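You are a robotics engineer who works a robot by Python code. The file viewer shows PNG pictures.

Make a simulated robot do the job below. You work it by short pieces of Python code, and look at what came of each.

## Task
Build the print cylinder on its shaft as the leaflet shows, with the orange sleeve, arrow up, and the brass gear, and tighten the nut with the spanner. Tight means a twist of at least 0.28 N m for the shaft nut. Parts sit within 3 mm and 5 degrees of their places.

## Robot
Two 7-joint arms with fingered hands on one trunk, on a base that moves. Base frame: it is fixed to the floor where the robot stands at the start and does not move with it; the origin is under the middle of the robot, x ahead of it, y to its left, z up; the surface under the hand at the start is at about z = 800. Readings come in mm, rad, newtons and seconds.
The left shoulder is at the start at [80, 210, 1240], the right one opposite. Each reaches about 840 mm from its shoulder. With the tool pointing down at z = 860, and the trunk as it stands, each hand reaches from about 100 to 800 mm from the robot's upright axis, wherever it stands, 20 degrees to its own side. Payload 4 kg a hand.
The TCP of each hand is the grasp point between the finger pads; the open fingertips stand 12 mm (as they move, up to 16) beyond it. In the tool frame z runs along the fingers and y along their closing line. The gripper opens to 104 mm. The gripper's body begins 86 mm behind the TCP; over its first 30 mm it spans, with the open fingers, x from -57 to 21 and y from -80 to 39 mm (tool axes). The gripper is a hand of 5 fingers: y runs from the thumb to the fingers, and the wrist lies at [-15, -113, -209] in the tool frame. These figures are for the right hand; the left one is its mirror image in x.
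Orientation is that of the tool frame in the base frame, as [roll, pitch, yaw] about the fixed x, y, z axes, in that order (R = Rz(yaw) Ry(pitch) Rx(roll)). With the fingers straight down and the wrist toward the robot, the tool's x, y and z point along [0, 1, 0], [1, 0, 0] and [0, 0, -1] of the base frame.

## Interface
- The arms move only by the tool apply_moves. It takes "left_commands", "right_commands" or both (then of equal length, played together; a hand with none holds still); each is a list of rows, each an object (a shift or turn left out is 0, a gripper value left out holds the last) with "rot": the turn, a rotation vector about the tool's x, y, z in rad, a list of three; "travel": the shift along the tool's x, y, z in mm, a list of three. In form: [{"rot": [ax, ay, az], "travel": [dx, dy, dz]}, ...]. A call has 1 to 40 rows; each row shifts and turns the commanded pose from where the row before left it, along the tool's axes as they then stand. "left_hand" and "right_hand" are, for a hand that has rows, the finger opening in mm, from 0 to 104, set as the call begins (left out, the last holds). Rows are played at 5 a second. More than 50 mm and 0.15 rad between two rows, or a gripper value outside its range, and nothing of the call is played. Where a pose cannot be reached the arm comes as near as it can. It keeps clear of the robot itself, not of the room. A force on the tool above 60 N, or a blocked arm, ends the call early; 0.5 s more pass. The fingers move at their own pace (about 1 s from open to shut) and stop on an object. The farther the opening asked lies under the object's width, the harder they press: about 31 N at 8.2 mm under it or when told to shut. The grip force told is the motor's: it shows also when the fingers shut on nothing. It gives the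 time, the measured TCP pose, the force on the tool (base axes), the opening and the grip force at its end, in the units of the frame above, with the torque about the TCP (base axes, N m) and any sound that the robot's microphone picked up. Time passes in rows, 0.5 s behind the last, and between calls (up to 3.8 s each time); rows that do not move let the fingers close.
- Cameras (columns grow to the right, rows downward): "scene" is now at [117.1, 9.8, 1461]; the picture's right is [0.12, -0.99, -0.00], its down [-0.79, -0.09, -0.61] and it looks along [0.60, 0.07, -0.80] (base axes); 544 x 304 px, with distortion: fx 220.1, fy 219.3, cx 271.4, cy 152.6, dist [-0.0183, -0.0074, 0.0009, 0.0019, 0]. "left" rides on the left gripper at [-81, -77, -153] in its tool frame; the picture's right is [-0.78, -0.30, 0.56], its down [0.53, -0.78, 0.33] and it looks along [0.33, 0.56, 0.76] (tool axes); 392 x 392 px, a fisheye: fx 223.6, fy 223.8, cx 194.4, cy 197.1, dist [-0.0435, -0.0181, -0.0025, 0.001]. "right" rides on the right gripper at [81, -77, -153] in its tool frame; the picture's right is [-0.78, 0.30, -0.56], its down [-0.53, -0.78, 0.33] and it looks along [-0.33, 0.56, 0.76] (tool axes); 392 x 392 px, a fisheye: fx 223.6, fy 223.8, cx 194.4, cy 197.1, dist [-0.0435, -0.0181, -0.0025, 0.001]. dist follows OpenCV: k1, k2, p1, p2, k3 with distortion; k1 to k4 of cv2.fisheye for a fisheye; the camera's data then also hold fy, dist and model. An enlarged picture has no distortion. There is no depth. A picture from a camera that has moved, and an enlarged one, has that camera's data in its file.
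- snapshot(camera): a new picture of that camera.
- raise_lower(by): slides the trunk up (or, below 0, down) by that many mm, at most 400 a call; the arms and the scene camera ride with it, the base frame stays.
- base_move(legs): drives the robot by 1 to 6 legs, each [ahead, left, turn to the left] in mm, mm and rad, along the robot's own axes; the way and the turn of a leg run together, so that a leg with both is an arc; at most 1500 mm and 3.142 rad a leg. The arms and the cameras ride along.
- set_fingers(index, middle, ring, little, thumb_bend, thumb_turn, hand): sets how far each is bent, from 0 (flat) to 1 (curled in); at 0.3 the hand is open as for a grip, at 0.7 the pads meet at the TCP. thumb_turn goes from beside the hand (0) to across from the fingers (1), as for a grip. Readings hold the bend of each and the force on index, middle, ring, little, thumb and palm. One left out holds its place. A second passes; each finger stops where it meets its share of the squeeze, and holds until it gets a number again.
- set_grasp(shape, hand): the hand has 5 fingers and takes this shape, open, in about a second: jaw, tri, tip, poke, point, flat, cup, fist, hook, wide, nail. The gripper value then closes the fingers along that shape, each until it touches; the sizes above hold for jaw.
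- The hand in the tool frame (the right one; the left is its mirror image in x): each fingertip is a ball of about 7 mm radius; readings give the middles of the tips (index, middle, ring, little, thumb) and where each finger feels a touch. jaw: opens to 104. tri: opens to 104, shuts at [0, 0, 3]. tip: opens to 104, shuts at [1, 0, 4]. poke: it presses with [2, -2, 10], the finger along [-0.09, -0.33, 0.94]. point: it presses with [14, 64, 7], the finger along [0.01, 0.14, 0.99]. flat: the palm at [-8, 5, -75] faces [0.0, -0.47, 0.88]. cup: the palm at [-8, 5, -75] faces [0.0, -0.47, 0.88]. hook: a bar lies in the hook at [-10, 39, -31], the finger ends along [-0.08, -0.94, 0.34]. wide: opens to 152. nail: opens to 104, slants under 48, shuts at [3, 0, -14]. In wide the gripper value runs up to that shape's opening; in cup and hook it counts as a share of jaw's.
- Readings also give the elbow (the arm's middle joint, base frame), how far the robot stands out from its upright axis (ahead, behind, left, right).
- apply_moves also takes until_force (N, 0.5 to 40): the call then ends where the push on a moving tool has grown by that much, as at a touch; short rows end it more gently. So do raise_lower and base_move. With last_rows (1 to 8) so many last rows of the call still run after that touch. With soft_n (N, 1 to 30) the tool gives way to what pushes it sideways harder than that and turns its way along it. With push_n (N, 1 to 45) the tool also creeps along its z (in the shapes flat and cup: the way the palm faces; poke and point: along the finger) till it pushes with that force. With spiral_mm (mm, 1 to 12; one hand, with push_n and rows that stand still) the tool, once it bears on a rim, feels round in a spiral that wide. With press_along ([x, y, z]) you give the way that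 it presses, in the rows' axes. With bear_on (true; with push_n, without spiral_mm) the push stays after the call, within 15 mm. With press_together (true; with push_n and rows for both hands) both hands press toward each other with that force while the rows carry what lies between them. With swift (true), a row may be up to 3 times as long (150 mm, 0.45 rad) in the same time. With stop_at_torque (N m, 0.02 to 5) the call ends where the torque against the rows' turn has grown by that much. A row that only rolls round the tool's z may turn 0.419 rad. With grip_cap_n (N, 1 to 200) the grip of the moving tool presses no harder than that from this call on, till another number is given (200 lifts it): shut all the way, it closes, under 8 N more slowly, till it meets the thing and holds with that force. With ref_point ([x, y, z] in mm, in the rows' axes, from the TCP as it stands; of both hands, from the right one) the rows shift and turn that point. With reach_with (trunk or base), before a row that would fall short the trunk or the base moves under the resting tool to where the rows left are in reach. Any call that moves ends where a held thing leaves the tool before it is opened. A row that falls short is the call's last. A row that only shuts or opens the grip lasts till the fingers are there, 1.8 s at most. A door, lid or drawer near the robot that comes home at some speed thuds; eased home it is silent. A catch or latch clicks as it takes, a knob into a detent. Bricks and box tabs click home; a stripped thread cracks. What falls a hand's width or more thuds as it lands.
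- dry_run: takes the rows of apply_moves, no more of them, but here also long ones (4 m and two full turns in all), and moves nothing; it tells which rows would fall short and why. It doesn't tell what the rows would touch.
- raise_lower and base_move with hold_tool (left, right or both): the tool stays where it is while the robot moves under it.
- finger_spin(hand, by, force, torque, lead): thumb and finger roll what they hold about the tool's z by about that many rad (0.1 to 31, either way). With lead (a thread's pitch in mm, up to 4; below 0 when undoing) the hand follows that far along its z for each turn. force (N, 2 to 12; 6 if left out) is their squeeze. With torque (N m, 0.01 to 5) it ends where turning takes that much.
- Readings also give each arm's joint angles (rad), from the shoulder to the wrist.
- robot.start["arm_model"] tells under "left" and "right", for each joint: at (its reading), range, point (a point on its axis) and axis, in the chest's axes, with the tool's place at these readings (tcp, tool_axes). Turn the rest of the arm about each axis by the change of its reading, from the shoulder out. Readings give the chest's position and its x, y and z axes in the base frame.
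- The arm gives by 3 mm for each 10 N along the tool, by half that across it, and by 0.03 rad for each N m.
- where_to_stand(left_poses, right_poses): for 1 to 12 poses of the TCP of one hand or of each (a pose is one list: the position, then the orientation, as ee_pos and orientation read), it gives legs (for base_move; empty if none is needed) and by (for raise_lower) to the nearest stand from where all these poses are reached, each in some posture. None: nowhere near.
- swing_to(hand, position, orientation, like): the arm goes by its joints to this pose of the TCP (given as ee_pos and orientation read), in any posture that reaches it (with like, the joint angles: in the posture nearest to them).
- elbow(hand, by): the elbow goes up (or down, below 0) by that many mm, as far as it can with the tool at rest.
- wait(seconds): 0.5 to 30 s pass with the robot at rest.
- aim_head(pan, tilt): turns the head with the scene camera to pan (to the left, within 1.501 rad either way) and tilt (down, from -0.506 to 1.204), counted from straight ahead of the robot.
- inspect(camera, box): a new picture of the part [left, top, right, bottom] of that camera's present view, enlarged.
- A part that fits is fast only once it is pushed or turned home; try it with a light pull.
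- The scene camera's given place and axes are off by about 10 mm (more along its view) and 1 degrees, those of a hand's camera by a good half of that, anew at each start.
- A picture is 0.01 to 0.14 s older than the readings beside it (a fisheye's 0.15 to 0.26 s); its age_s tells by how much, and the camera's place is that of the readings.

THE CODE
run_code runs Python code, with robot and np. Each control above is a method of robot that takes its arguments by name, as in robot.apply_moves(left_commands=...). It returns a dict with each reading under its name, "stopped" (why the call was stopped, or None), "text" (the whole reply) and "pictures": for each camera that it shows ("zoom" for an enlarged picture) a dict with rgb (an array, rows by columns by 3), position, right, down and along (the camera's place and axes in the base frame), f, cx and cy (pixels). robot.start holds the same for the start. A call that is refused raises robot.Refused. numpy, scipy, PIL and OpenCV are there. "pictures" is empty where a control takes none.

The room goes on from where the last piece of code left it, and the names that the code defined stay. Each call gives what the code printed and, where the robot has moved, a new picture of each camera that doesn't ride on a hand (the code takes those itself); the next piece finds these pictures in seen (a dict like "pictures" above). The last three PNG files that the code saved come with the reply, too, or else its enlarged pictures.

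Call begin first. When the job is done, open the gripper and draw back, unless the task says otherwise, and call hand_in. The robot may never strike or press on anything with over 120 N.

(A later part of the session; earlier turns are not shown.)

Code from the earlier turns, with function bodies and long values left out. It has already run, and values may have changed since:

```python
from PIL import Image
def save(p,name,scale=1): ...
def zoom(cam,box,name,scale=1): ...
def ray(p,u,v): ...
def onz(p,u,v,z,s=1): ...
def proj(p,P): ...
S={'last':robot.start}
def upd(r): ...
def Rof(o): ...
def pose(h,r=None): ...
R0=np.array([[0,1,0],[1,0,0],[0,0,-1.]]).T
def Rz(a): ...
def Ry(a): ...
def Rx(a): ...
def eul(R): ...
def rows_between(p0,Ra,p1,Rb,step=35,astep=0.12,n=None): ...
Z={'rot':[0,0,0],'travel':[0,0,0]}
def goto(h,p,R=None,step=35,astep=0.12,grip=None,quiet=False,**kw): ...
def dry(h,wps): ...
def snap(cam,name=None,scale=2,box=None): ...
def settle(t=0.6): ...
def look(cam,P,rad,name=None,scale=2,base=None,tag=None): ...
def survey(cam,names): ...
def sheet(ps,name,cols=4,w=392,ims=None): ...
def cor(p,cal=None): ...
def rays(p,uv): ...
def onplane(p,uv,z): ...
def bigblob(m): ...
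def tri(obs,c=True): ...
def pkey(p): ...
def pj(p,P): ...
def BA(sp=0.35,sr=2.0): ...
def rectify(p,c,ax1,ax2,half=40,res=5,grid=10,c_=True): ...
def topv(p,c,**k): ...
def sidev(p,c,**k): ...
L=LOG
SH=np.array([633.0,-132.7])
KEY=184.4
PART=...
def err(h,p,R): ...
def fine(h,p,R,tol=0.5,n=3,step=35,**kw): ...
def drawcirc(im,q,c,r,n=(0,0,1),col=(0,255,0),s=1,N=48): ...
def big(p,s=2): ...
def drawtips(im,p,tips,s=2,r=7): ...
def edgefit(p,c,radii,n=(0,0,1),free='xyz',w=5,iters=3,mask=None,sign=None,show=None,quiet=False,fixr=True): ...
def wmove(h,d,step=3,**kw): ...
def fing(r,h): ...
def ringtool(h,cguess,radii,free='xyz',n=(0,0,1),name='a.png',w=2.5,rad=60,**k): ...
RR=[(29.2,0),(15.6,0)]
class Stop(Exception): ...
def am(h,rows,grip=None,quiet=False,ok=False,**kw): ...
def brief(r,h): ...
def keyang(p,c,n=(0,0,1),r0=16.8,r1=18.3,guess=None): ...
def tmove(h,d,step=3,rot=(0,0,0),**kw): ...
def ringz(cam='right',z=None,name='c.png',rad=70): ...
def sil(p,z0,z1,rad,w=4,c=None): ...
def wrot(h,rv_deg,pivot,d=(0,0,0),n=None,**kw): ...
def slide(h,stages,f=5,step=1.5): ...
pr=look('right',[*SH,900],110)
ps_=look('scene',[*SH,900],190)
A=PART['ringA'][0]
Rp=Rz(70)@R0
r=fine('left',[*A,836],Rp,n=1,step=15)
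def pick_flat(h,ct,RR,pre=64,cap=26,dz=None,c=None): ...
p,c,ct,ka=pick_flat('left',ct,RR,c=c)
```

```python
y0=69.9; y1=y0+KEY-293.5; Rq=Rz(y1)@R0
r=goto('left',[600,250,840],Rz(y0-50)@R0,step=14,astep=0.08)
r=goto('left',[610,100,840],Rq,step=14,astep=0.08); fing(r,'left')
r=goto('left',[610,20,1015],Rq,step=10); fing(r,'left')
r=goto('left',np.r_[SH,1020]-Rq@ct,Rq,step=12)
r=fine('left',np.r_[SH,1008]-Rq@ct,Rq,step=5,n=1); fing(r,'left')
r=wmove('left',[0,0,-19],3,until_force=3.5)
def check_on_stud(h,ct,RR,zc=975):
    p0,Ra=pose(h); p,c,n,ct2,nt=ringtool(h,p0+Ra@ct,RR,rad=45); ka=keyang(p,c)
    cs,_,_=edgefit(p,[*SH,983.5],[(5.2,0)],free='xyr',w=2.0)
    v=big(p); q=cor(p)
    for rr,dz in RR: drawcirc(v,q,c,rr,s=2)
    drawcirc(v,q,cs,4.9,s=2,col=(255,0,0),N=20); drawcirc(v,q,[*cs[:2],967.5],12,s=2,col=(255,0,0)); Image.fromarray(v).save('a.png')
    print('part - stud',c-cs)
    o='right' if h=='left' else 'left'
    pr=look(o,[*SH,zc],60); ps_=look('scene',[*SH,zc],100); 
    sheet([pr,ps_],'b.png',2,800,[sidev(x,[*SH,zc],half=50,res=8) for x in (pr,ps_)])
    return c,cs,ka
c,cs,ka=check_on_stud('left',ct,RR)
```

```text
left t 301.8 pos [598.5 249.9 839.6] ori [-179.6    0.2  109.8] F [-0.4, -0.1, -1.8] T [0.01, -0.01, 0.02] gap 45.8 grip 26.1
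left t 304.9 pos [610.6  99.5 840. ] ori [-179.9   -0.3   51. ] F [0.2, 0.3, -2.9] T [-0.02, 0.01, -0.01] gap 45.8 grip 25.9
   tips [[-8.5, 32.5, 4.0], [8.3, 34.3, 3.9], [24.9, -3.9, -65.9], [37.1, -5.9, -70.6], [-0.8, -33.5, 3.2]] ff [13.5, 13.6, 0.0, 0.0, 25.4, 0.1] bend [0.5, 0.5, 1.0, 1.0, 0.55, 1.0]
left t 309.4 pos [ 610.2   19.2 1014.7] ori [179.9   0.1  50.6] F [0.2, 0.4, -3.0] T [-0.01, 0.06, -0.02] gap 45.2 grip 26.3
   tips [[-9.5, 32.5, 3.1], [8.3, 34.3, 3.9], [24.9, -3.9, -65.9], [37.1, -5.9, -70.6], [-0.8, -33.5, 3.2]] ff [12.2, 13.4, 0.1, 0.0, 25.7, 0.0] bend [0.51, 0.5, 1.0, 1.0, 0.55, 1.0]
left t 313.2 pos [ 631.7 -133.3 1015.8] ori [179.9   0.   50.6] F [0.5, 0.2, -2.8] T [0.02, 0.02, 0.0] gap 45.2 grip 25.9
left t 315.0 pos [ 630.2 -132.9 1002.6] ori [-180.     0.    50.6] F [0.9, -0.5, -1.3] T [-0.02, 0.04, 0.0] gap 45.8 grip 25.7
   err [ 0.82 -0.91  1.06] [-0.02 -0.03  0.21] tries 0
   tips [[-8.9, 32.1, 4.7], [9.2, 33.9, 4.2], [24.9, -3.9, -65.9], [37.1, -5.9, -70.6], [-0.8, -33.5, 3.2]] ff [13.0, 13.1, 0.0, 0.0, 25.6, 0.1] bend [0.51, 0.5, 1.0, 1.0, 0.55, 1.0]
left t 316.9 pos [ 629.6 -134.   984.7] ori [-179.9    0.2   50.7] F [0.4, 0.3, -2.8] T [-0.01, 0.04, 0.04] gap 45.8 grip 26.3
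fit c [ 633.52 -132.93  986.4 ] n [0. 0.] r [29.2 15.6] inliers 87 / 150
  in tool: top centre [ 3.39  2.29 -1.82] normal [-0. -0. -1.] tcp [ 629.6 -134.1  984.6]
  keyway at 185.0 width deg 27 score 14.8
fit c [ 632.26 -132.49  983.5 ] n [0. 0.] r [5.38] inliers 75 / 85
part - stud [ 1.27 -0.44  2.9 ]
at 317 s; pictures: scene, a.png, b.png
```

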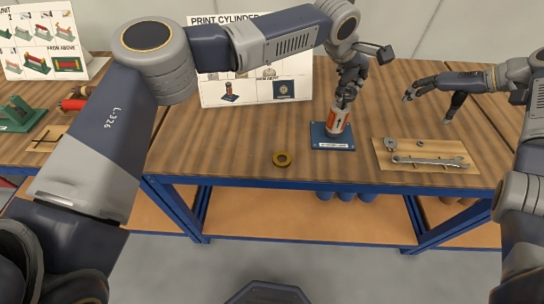

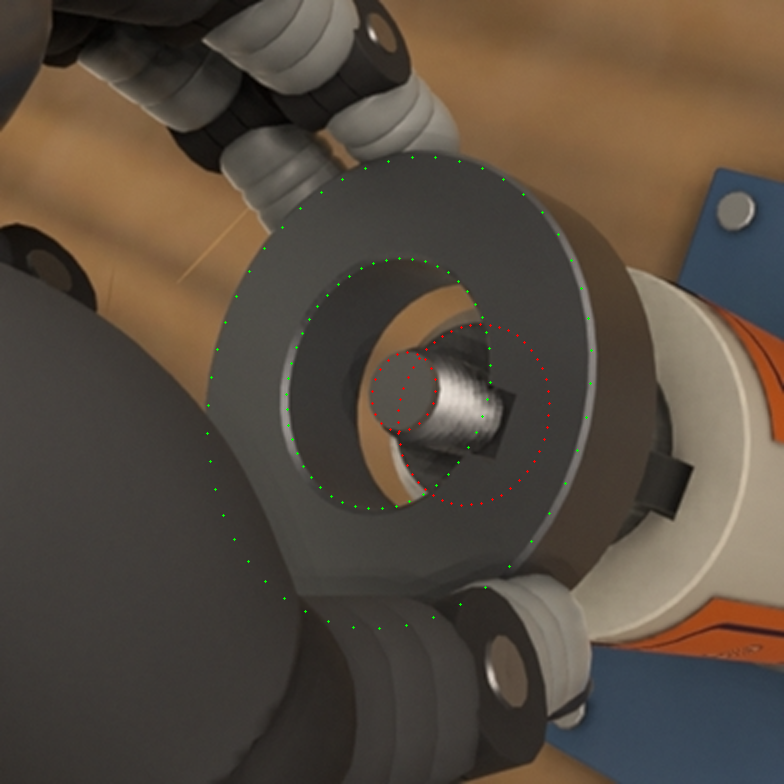

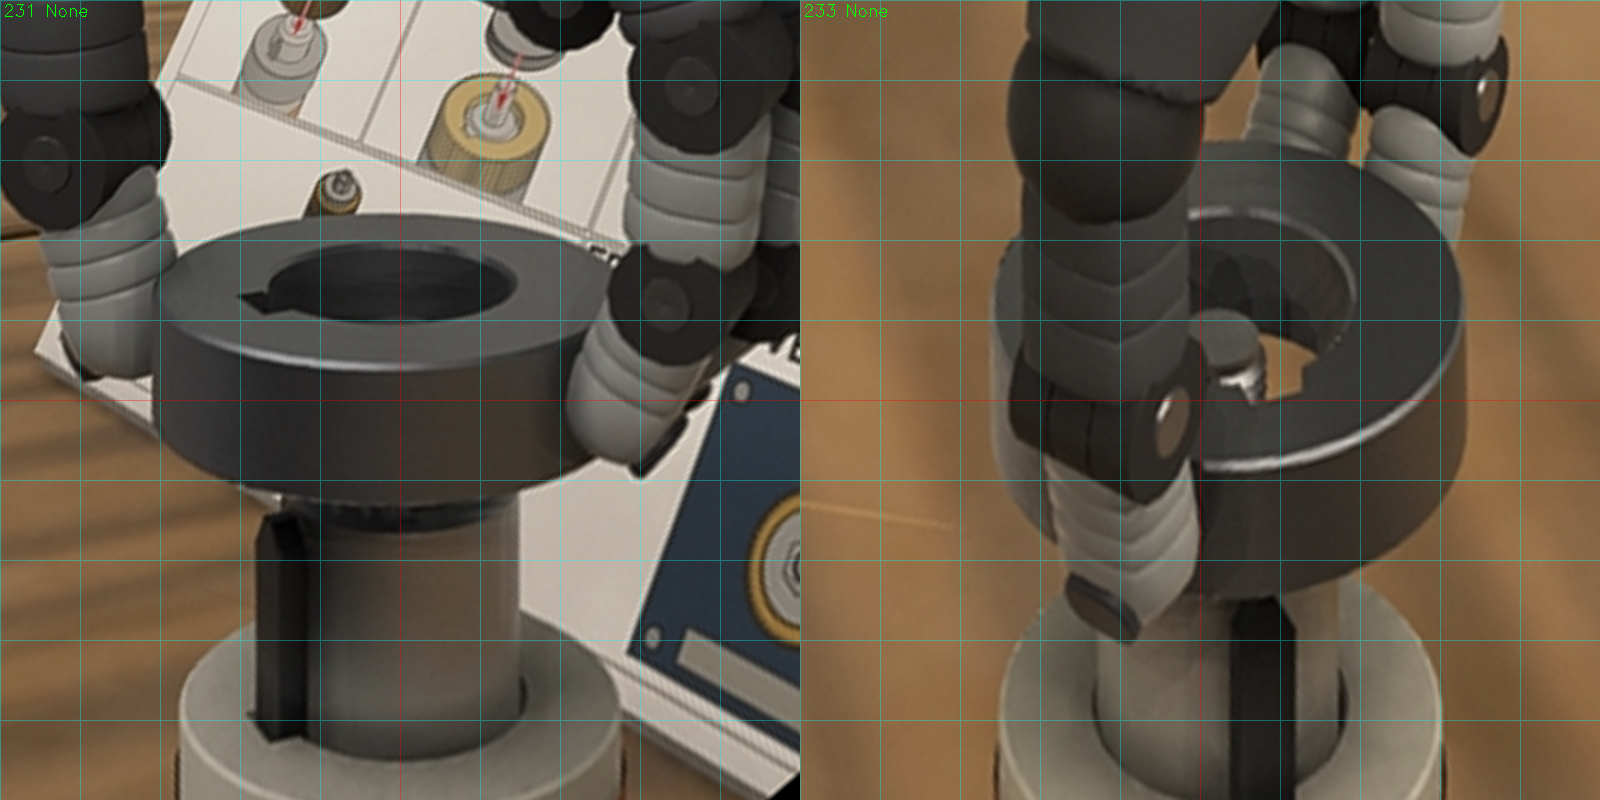

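```python
r=wmove('left',[1.3,0.85,0])
st=slide('left',[8,8,8,8,8],f=5,step=1)
fing(S['last'],'left')
def two(zc,name='b.png',o='right',half=50):
    pr=look(o,[*SH,zc],half*1.2); ps_=look('scene',[*SH,zc],half*2); 
    sheet([pr,ps_],name,2,800,[sidev(x,[*SH,zc],half=half,res=400/half) for x in (pr,ps_)]); return pr,ps_
_=two(950)
```

```text
left t 318.0 pos [ 631.5 -133.7  984.2] ori [-179.9    0.1   50.7] F [0.2, -0.2, -2.7] T [0.01, 0.0, 0.0] gap 45.8 grip 25.9
left t 320.4 pos [ 631.  -133.3  978.1] ori [-180.     0.1   50.7] F [-0.81, -0.25, -2.31] T [-0.01, 0.05, 0.02] gap 45.5 grip 25.6
left t 323.2 pos [ 631.1 -133.2  968.2] ori [-180.     0.1   50.7] F [-0.58, -0.8, -1.73] T [-0.02, 0.04, -0.01] gap 45.5 grip 26.3
left t 325.9 pos [ 629.8 -134.1  960. ] ori [-180.     0.1   50.6] F [0.5, -1.7, -1.94] T [-0.03, -0.03, -0.02] gap 45.5 grip 26.0
left t 328.4 pos [ 630.6 -134.1  952.9] ori [-179.8    0.1   50.6] F [-0.34, -1.77, -1.79] T [-0.02, 0.0, 0.05] gap 45.3 grip 25.8
left t 330.5 pos [ 631.6 -134.3  947.8] ori [-179.9    0.1   50.6] F [-0.3, -0.1, 0.8] T [-0.02, -0.03, -0.01] gap 44.9 grip 26.4
   >> stopped in row 8 (left hand): the force on the tool changed by as much as was asked; the commanded pose now lies on the row's line, as far along as the tool got
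left t 331.1 pos [ 630.2 -135.   949. ] ori [-180.     0.1   50.6] F [0.92, -0.19, -0.17] T [-0.07, -0.03, -0.01] gap 45.2 grip 26.1
   tips [[-8.5, 32.5, 3.9], [7.8, 34.2, 4.7], [24.9, -3.9, -65.9], [37.1, -5.9, -70.6], [-0.1, -32.8, 3.2]] ff [14.0, 14.7, 0.1, 0.0, 25.6, 0.0] bend [0.5, 0.5, 1.0, 1.0, 0.55, 1.0]
at 331 s; pictures: scene, b.png
```

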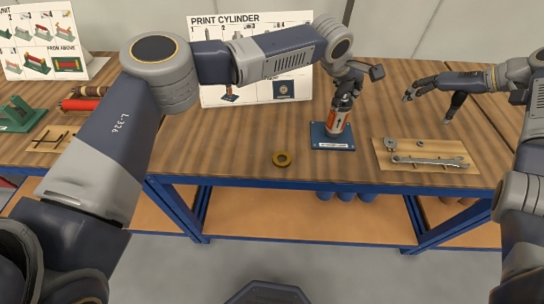

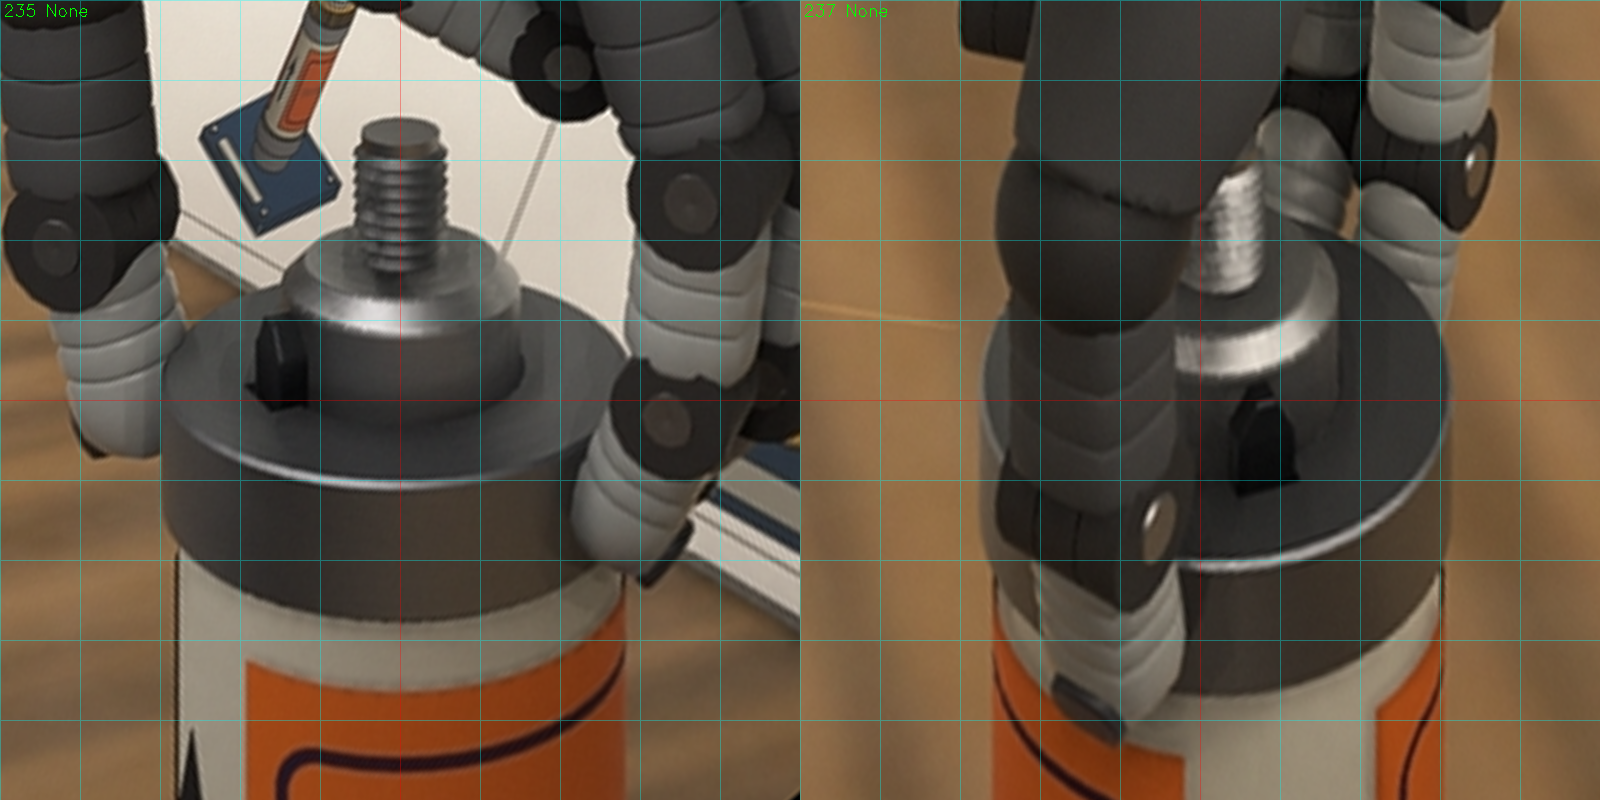

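```python
r=am('left',[Z]*4,grip=78)
r=wmove('left',[0,0,70],8,until_force=6)
GE=PART['gear'][0]; Rp=Rz(-35)@R0
r=goto('left',[560,10,1020],Rp)
dry('left',[([*GE,920],Rp),([*GE,812],Rp)])
r=goto('left',[*GE,900],Rp,grip=78)
r=fine('left',[*GE,836],Rp,n=1,step=15); print(r['left_joint angles'],r['left_elbow'])
GR=[(15.6,0)]
p,c,n,ct,nt=ringtool('left',[*GE,817],GR,w=3,free='xy'); ka=keyang(p,c)
Image.fromarray(topv(p,c,res=8)).save('c.png')
p2=look('scene',[*GE,860],130,'b.png',2)
```

```text
left t 332.9 pos [ 629.9 -134.5  949.1] ori [-179.9    0.1   50.7] F [0.44, -0.45, 0.11] T [-0.02, 0.0, 0.0] gap 80.2 grip 0.0
left t 336.1 pos [ 629.7 -133.4 1017.7] ori [-179.9    0.1   50.7] F [-0.8, 0.6, 0.4] T [0.02, 0.04, 0.01] gap 79.9 grip 0.1
left t 337.6 pos [ 561.8   10.2 1021.6] ori [180.   -0.5  55.1] F [-0.7, 0.6, 0.0] T [0.03, -0.02, 0.01] gap 79.9 grip 0.0
every row is in reach
left fingertips at the last pose, as now bent (base frame): [[544.0, -14.0, 807.0], [554.0, 0.0, 807.0], [520.0, 44.0, 867.0], [525.0, 54.0, 872.0], [473.0, 46.0, 808.0]]
left t 339.0 pos [512.5  18.6 899.5] ori [180.    0.1  55.1] F [-0.2, 0.5, 0.1] T [0.0, -0.01, 0.0] gap 79.9 grip 0.0
left t 341.6 pos [512.   22.8 838. ] ori [-179.9    0.3   55.1] F [1.0, 0.1, 0.6] T [0.0, 0.03, -0.02] gap 79.9 grip 0.1
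   err [ 0.4 -1.9 -2. ] [ 0.15 -0.29 -0.06] tries 0
[0.496, 1.571, -1.916, 1.663, 1.031, -0.723, 0.862] [335.8, 365.9, 1149.4]
fit c [512.85  21.92 817.  ] n [0. 0.] r [15.6] inliers 37 / 64
  in tool: top centre [-0.59  1.13 21.1 ] normal [-0. -0. -1.] tcp [512.3  23.1 838.1]
  keyway at 160.0 width deg 27 score 19.7
at 342 s; pictures: scene, a.png, c.png, b.png
```

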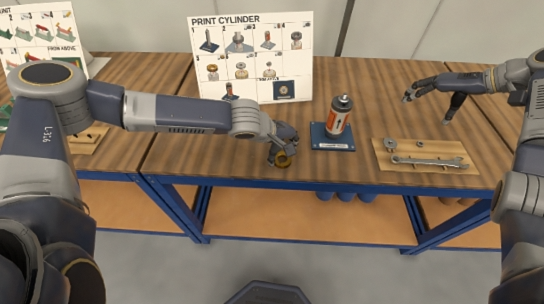

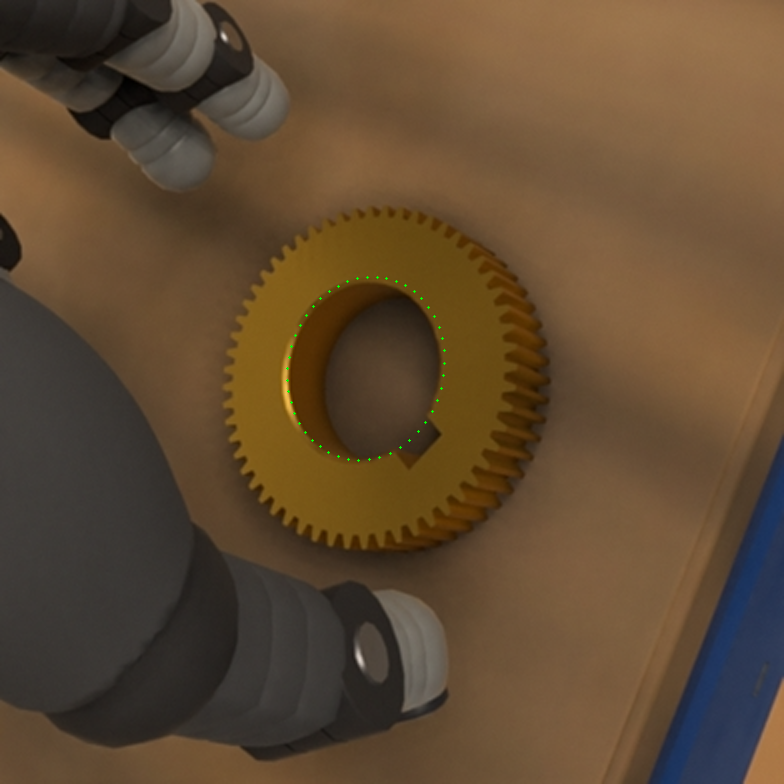

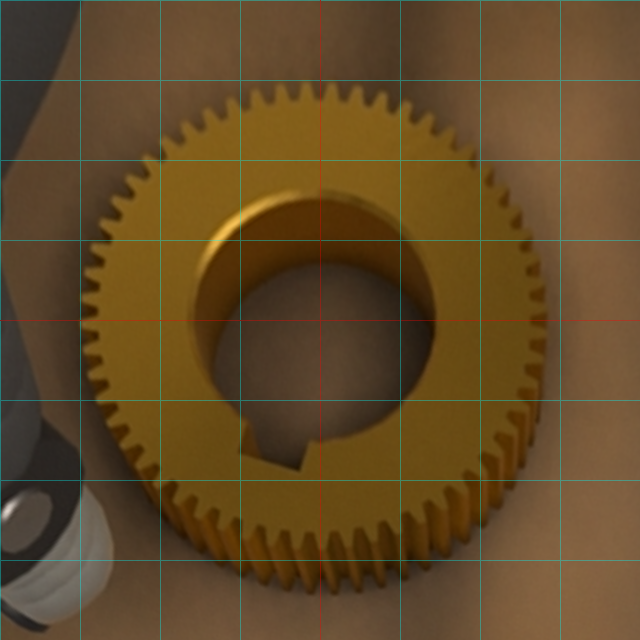

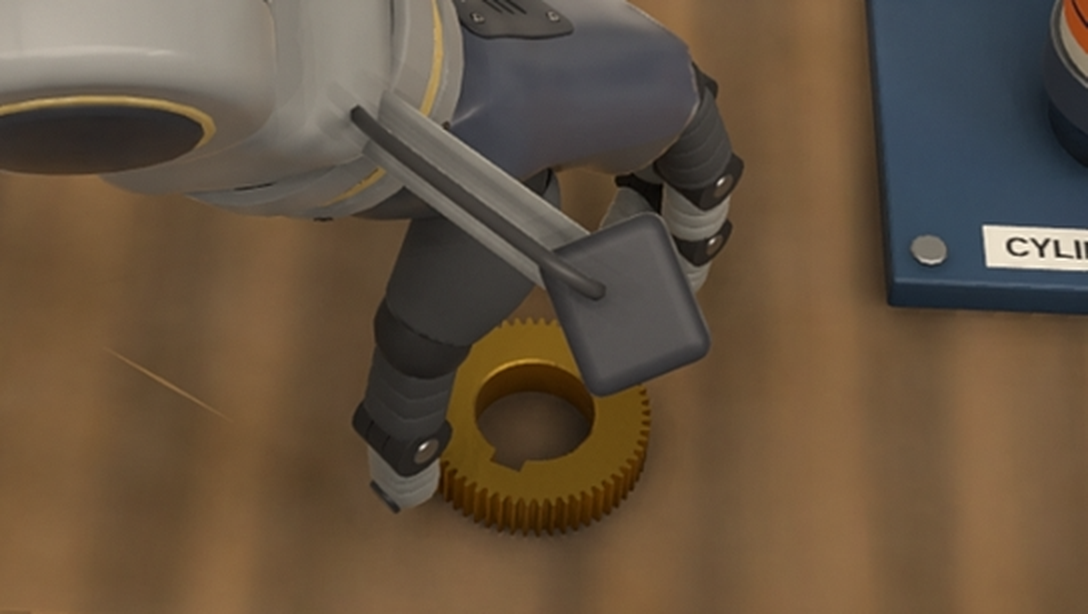

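```python
GR=[(15.7,0)]
h='left'
r=tmove(h,[0.2,1.5,20],5,quiet=True)
r=tmove(h,[0,0,14],1.5,until_force=2.5); fing(r,h)
r=tmove(h,[0,0,-0.8],quiet=True)
r=am(h,[Z]*3,grip=64,quiet=True)
r=am(h,[Z]*8,grip=0,grip_cap_n=26); fing(r,h); print(r.get(h+'_touch'))
p,c,n,ct,nt=ringtool(h,[513.3,22.5,817],GR,free='xy'); i1=topv(p,c)
r=tmove(h,[0,0,-7],3,quiet=True)
r=am(h,[{'rot':[0,0,0],'travel':[0,0,s*12]} for s in (-1,1)]*4,quiet=True); r=settle(1.5); brief(r,h); fing(r,h); print(r.get(h+'_touch'))
p0,Ra=pose(h); p,c,n,ct2,nt=ringtool(h,p0+Ra@ct,GR,free='xy'); ka=keyang(p,c); i2=topv(p,c)
sheet(None,'b.png',2,600,[i1,i2])
```

```text
left t 345.1 pos [515.9  21.6 812.7] ori [-180.     0.2   55.1] F [0.4, 0.0, 0.1] T [0.02, 0.01, -0.02] gap 79.8 grip 0.1
   >> stopped in row 6 (left hand): the force on the tool changed by as much as was asked; the commanded pose now lies on the row's line, as far along as the tool got
   tips [[-8.8, 45.7, 3.5], [8.9, 46.3, 4.3], [24.5, -6.8, -55.7], [36.1, -8.0, -61.0], [-0.4, -46.5, 3.2]] ff [0.0, 0.1, 0.1, 0.0, 0.0, 0.0] bend [0.4, 0.4, 0.95, 0.96, 0.39, 0.99]
left t 349.6 pos [515.9  21.7 812.7] ori [-179.9    0.2   54.9] F [-0.08, 0.05, 0.01] T [0.0, 0.05, 0.02] gap 46.2 grip 26.1
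   tips [[-9.7, 32.7, 3.6], [8.7, 31.5, 3.8], [25.5, -5.1, -64.8], [37.6, -6.2, -70.3], [0.1, -32.7, 3.0]] ff [13.5, 11.3, 0.0, 0.1, 25.9, 0.0] bend [0.5, 0.51, 1.0, 1.0, 0.55, 1.0]
[[-8.1, 30.0, 3.8], [7.1, 28.6, 4.6], None, None, [-0.9, -28.9, 2.8]]
fit c [514.25  21.1  817.  ] n [0. 0.] r [15.7] inliers 51 / 74
  in tool: top centre [-1.46 -1.01 -4.29] normal [-0. -0. -1.] tcp [515.9  21.7 812.7]
left t 354.6 pos [513.9  21.4 818.7] ori [-179.9    0.3   55.1] F [-0.11, 0.14, -1.92] T [-0.01, 0.0, -0.01] gap 46.1 grip 26.2
   tips [[-9.7, 32.7, 3.6], [8.7, 31.5, 3.8], [25.5, -5.1, -64.8], [37.6, -6.2, -70.3], [0.1, -32.7, 3.0]] ff [13.4, 11.4, 0.0, 0.1, 25.5, 0.1] bend [0.5, 0.51, 1.0, 1.0, 0.55, 1.0]
[[-8.4, 30.4, 3.8], [8.5, 28.9, 4.6], None, None, [0.3, -28.0, 2.8]]
fit c [514.26  20.98 823.  ] n [0. 0.] r [15.7] inliers 49 / 66
  in tool: top centre [-0.16  0.53 -4.3 ] normal [-0.01 -0.   -1.  ] tcp [513.9  21.4 818.7]
  keyway at 163.0 width deg 27 score 14.2
at 355 s; pictures: scene, a.png, b.png
```

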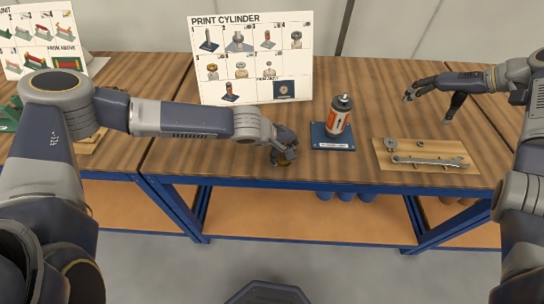

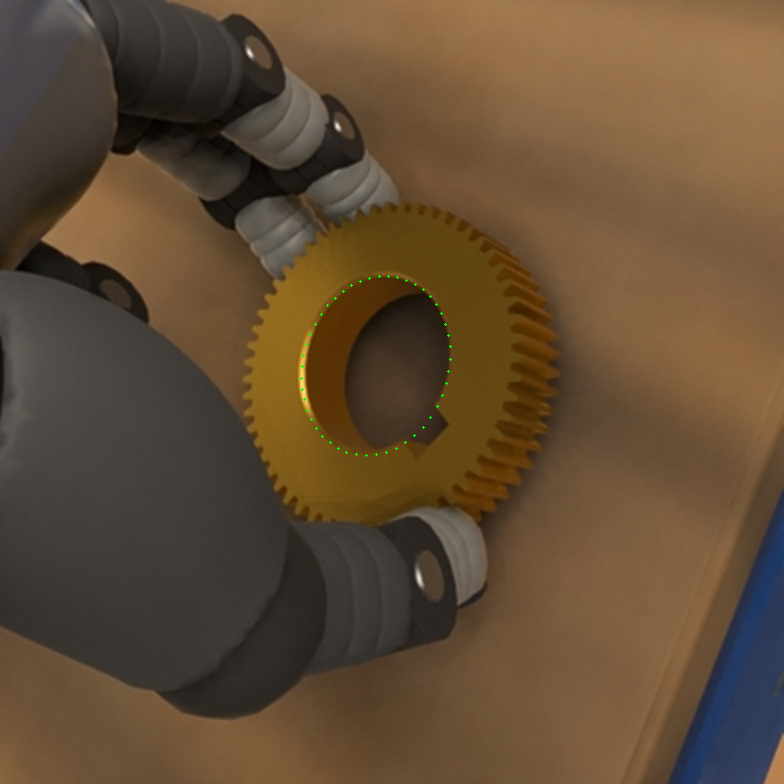

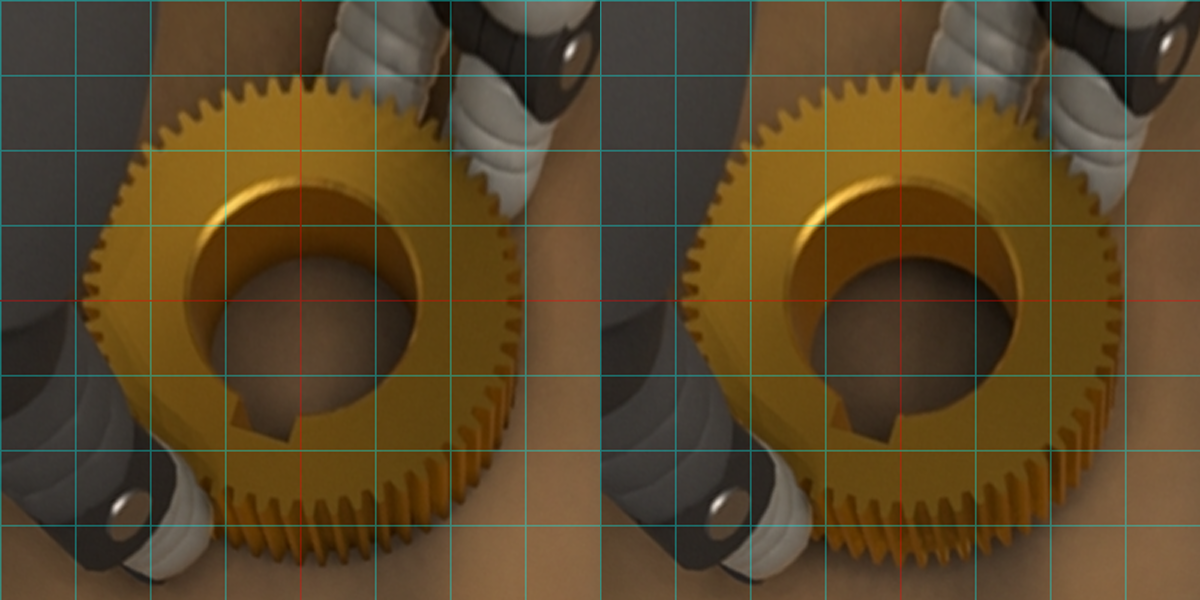

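```python
ct=np.array([-0.7,0,-4.3]); Rq=Rz(-35+KEY-162.7)@R0
r=goto('left',[580,30,845],Rq,step=12,astep=0.08)
r=goto('left',[600,20,1015],Rq,step=10); fing(r,'left')
r=goto('left',np.r_[SH,1020]-Rq@ct,Rq,step=12)
r=fine('left',np.r_[SH,1008]-Rq@ct,Rq,step=5,n=1); fing(r,'left')
r=wmove('left',[0,0,-19],3,until_force=3.5)
settle(); p0,Ra=pose('left'); p,c,n,ct2,nt=ringtool('left',p0+Ra@ct,GR,rad=45,free='xy'); ka=keyang(p,c)
_=two(975)
```

```text
left t 356.8 pos [581.1  29.2 844.7] ori [179.7  -0.3  76.4] F [-0.2, 0.0, -1.5] T [0.02, -0.02, -0.03] gap 45.9 grip 25.8
left t 360.9 pos [ 600.8   20.6 1017. ] ori [-179.8   -0.2   76.4] F [-0.3, -0.2, -2.7] T [0.04, -0.02, -0.02] gap 45.4 grip 25.8
   tips [[-9.4, 33.6, 4.4], [7.5, 32.1, 3.6], [25.5, -5.1, -64.8], [37.6, -6.2, -70.3], [0.1, -32.7, 3.0]] ff [14.2, 12.8, 0.1, 0.0, 26.0, 0.1] bend [0.5, 0.5, 1.0, 1.0, 0.55, 1.0]
left t 364.1 pos [ 632.8 -133.1 1017.2] ori [-179.7    0.2   76.9] F [-0.2, -0.5, -2.1] T [0.03, -0.02, 0.0] gap 45.0 grip 25.7
left t 366.4 pos [ 634.3 -131.7 1005.7] ori [179.8  -0.1  76.5] F [-0.1, 0.0, -1.8] T [0.0, -0.03, -0.01] gap 45.0 grip 25.7
   err [-1.14 -0.32 -2.  ] [-0.06  0.23  0.21] tries 0
   tips [[-9.4, 33.6, 4.4], [9.3, 33.3, 3.9], [25.5, -5.1, -64.8], [37.6, -6.2, -70.3], [-0.2, -31.4, 2.6]] ff [13.4, 12.3, 0.0, 0.0, 25.9, 0.1] bend [0.49, 0.5, 1.0, 1.0, 0.55, 1.0]
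left t 368.3 pos [ 632.7 -133.1  983.4] ori [179.9  -0.2  76.5] F [-0.6, -0.4, -2.8] T [0.04, 0.0, 0.0] gap 45.0 grip 26.2
fit c [ 632.75 -137.18  990.3 ] n [0. 0.] r [15.7] inliers 48 / 66
  in tool: top centre [-3.29  0.75 -4.2 ] normal [ 0.  0. -1.] tcp [ 632.8 -133.8  986.1]
  keyway at 184.5 width deg 26 score 10.2
at 369 s; pictures: scene, a.png, b.png
```

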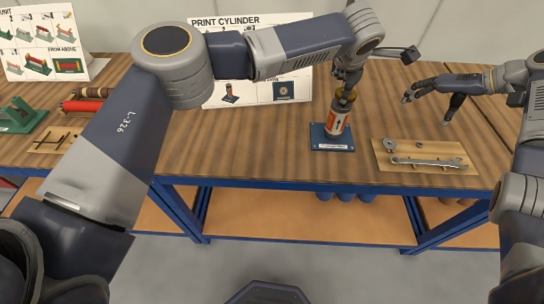

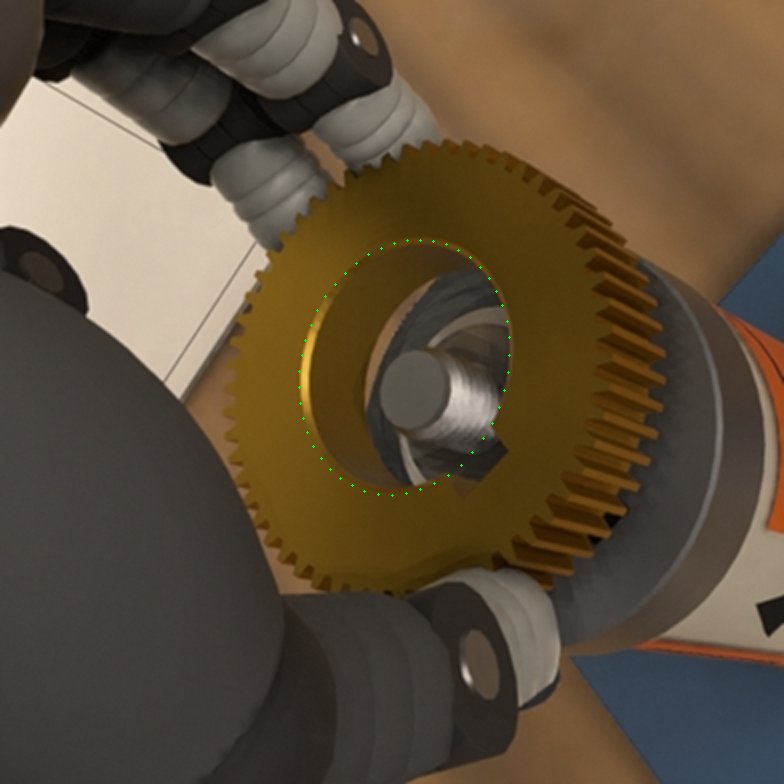

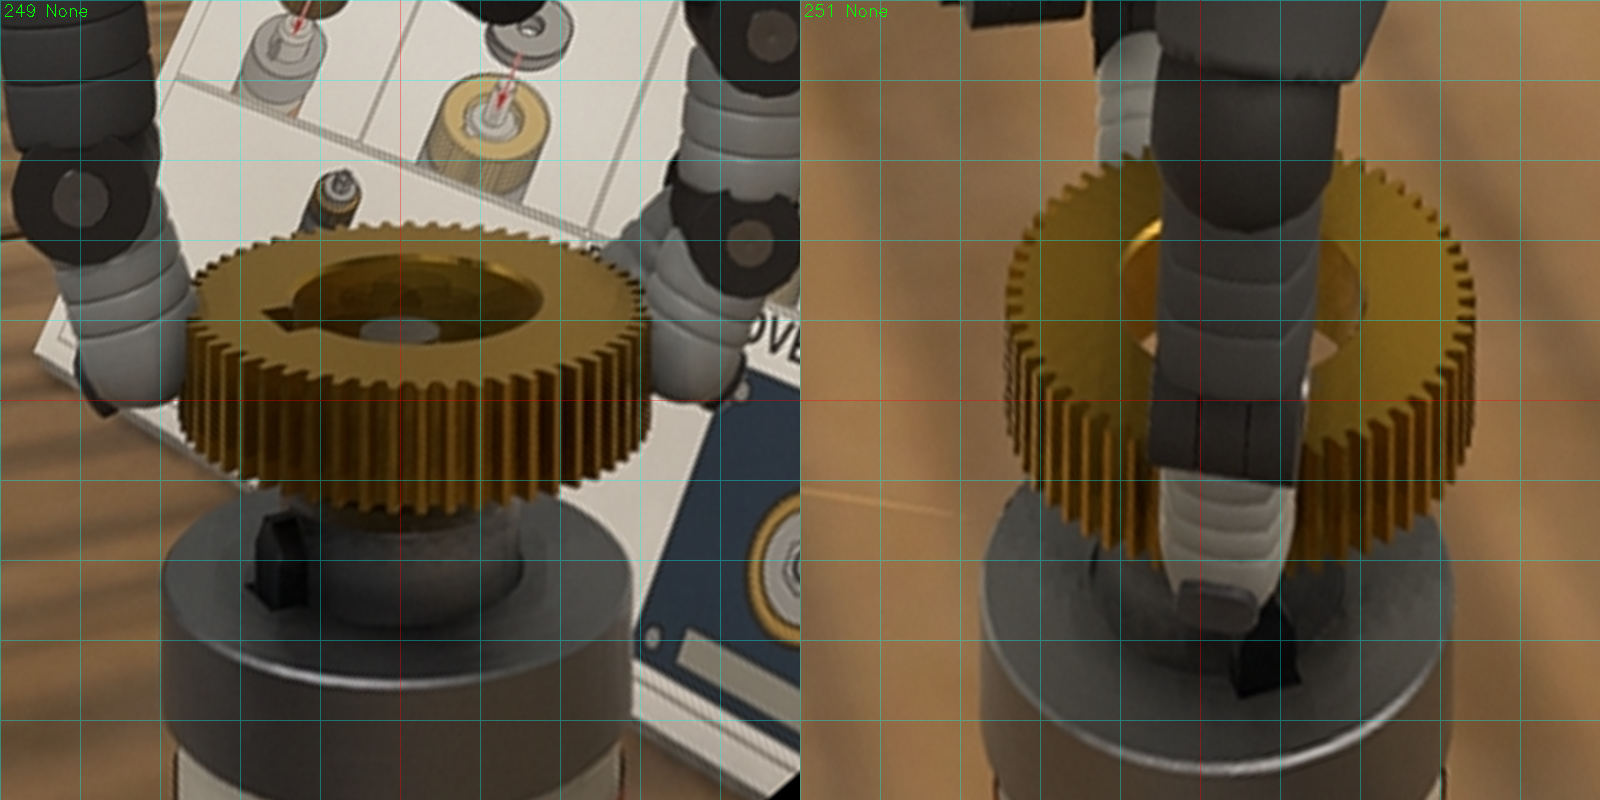

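```python
r=wrot('left',np.array([0.4,0.92,0])*1.3,[*SH,975],[-0.9,3.1,0]); settle()
_=two(975,'a.png')
st=slide('left',[7,7,9],f=5,step=1)
fing(S['last'],'left')
_=two(965)
```

```text
left t 370.1 pos [ 632.8 -130.2  985.6] ori [-179.2   -0.3   76.5] F [0.2, -0.3, -1.7] T [-0.01, 0.02, 0.02] gap 45.0 grip 25.5
left t 373.1 pos [ 631.9 -130.9  978.7] ori [-179.2   -0.3   76.5] F [-0.04, -0.35, -1.95] T [0.01, 0.03, -0.02] gap 44.7 grip 25.6
left t 375.5 pos [ 633.3 -130.2  971.3] ori [-179.2   -0.3   76.5] F [0.3, 0.31, -1.75] T [0.01, -0.02, -0.01] gap 44.7 grip 26.3
left t 378.2 pos [ 633.5 -130.1  964.1] ori [-179.6   -0.3   76.5] F [-0.3, 0.4, 0.4] T [-0.05, -0.08, 0.0] gap 44.7 grip 26.2
   >> stopped in row 9 (left hand): the force on the tool changed by as much as was asked; the commanded pose now lies on the row's line, as far along as the tool got
left t 378.8 pos [ 633.5 -129.7  964.4] ori [-179.2   -0.1   76.4] F [-0.11, 0.26, 0.41] T [-0.03, -0.06, 0.01] gap 44.7 grip 26.0
   tips [[-9.4, 33.6, 4.4], [9.5, 32.3, 3.7], [25.5, -5.1, -64.8], [37.6, -6.2, -70.3], [1.3, -31.4, 2.6]] ff [13.5, 13.1, 0.0, 0.0, 26.2, 0.1] bend [0.49, 0.51, 1.0, 1.0, 0.55, 1.0]
at 379 s; pictures: scene, a.png, b.png
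```

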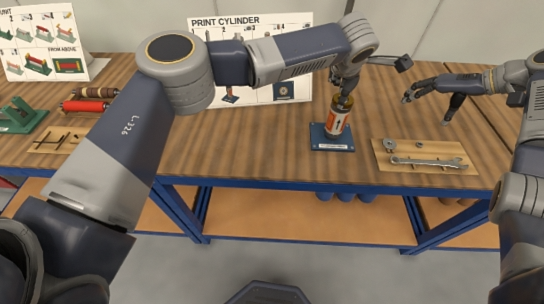

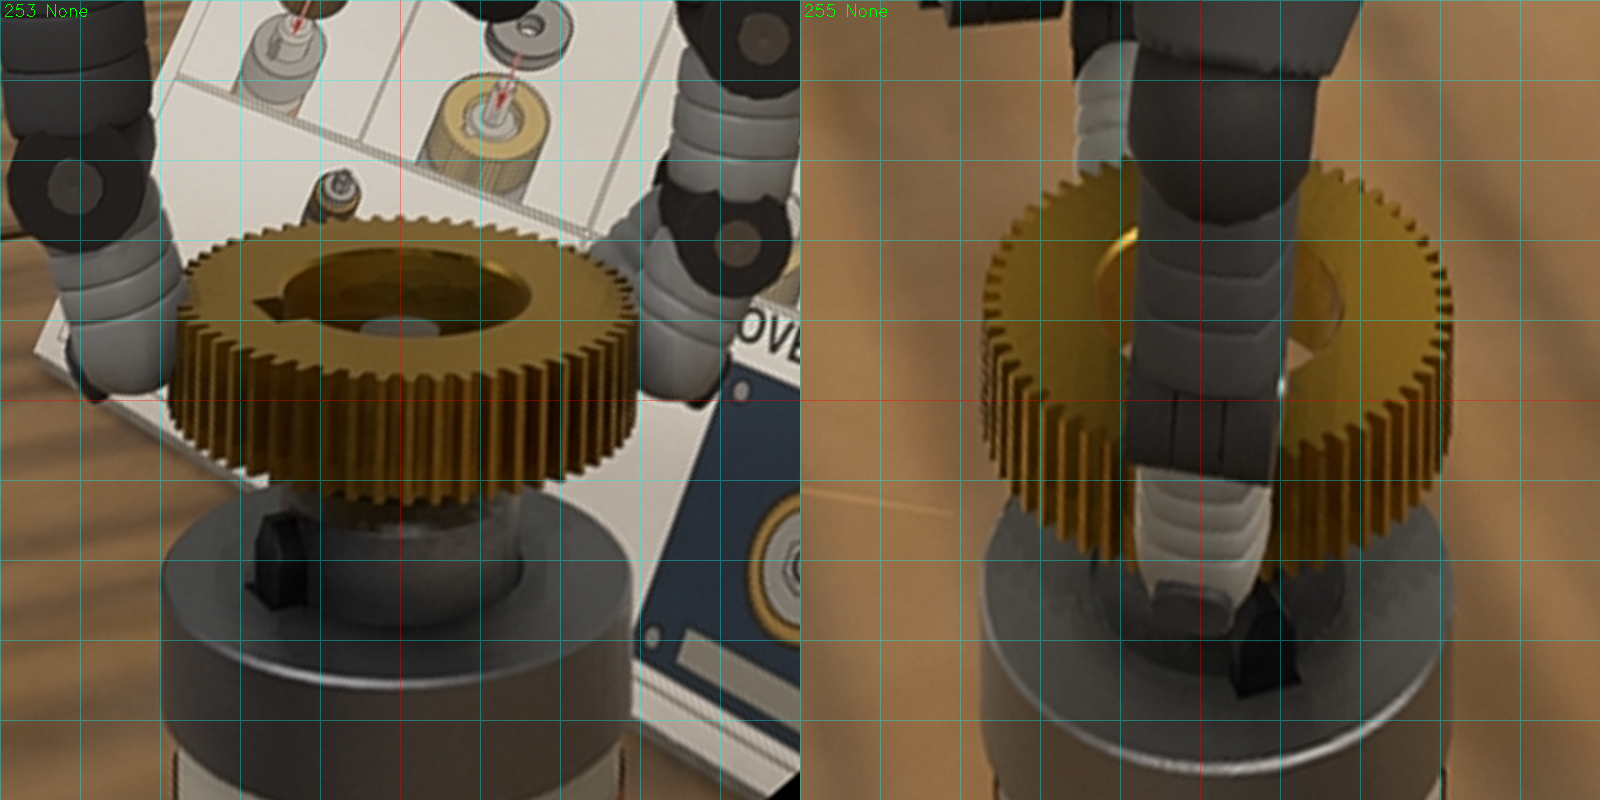

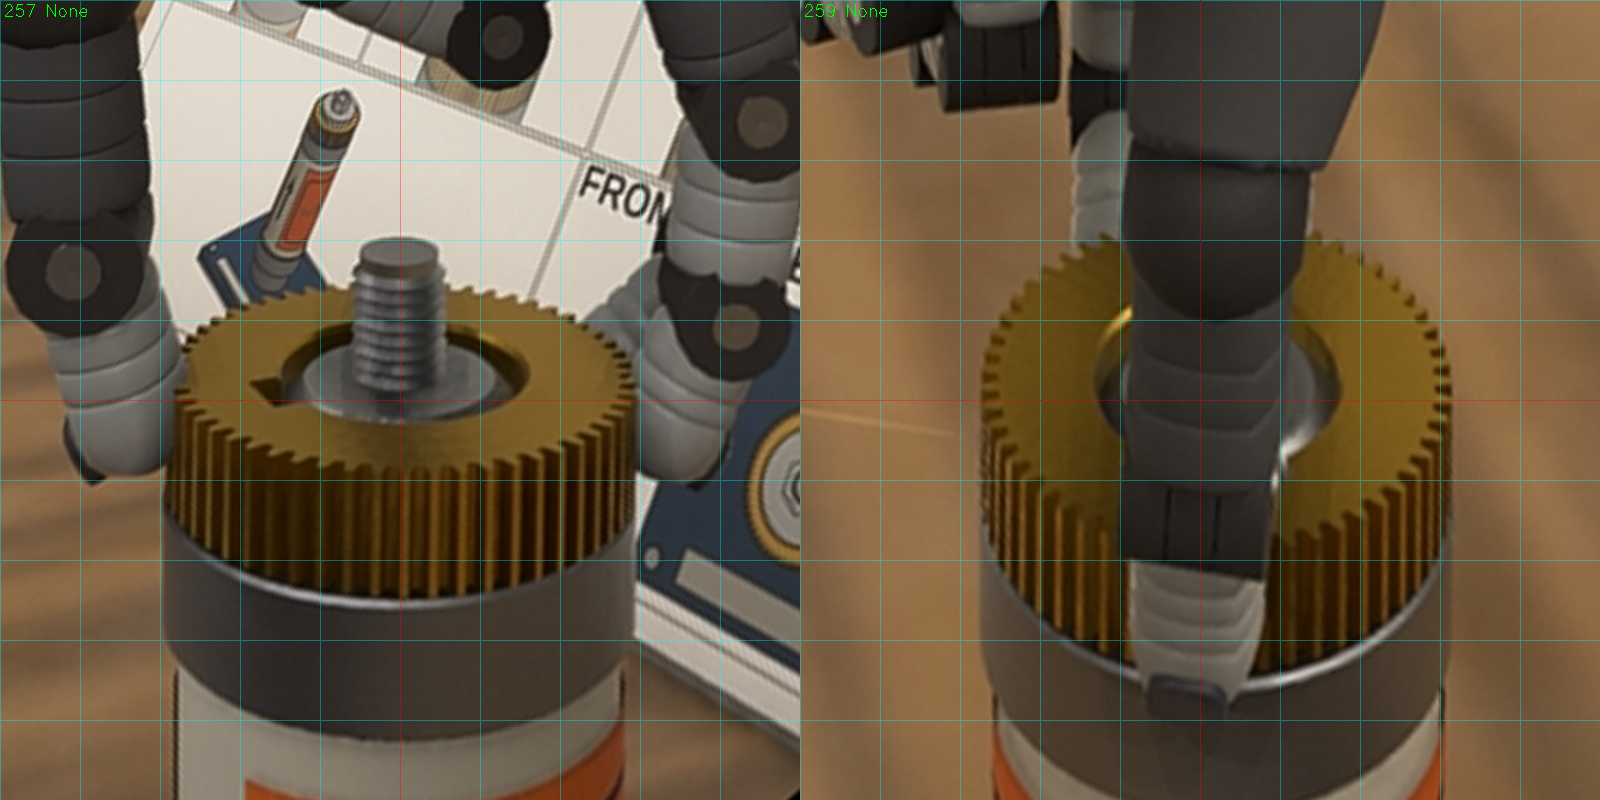

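```python
r=am('left',[Z]*4,grip=78)
r=wmove('left',[0,0,55],8,until_force=6)
r=goto('left',[600,60,1020],Rz(-30)@R0)
Rl=Rz(-65)@R0@Rx(-10); Pl=np.array([660,110,950]); print('cam',Pl+Rl@np.array([-81,-77,-153]))
rr_=dry('left',[(Pl,Rl)])
if 'every row' in rr_['text']: r=goto('left',Pl,Rl); print(r['left_joint angles'],r['left_elbow'])
ids=[(63,[614.9,-314.9,824.9]),(68,[614.9,-314.9,824.9]),(64,[626,-417,817]),(69,[626,-417,817]),(65,[549,-319,826]),(70,[549,-319,826]),(58,[549,-319,826]),(71,[560,-520,826])]
sheet([L[i] for i,c in ids],'a.png',4,400,[topv(L[i],c) for i,c in ids])
ids=[(105,[614.9,-314.9,820]),(83,[614.9,-314.9,820]),(105,[626,-417,815]),(94,[626,-417,815]),(105,[549,-319,820]),(83,[549,-319,820]),(77,[549,-319,820]),(16,[614.9,-314.9,820])]
sheet([L[i] for i,c in ids],'b.png',4,400,[sidev(L[i],c) for i,c in ids])
```

```text
left t 380.9 pos [ 633.4 -130.9  962.8] ori [-179.    -0.2   76.5] F [0.12, -0.1, 0.13] T [-0.02, 0.01, 0.01] gap 79.3 grip 0.0
left t 383.6 pos [ 631.1 -130.  1019.6] ori [-179.    -0.2   76.5] F [-0.4, -0.3, -0.1] T [-0.01, -0.02, -0.04] gap 79.3 grip 0.0
left t 385.4 pos [ 599.8   57.4 1021.4] ori [-179.9   -0.1   59.8] F [0.4, -0.8, -0.3] T [0.0, -0.03, 0.03] gap 79.3 grip 0.0
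cam [ 543.31  168.57 1087.3 ]
every row is in reach
left fingertips at the last pose, as now bent (base frame): [[673.0, 66.0, 952.0], [689.0, 74.0, 953.0], [677.0, 138.0, 1002.0], [685.0, 145.0, 1007.0], [642.0, 154.0, 937.0]]
left t 387.2 pos [662.6 111.1 948.2] ori [170.1   0.1  25. ] F [0.9, -0.7, 0.4] T [0.01, 0.04, 0.01] gap 79.3 grip 0.1
[0.482, 1.428, -1.264, 0.845, 1.881, -1.145, -0.913] [333.6, 366.6, 1091.6]
at 387 s; pictures: scene, a.png, b.png
```

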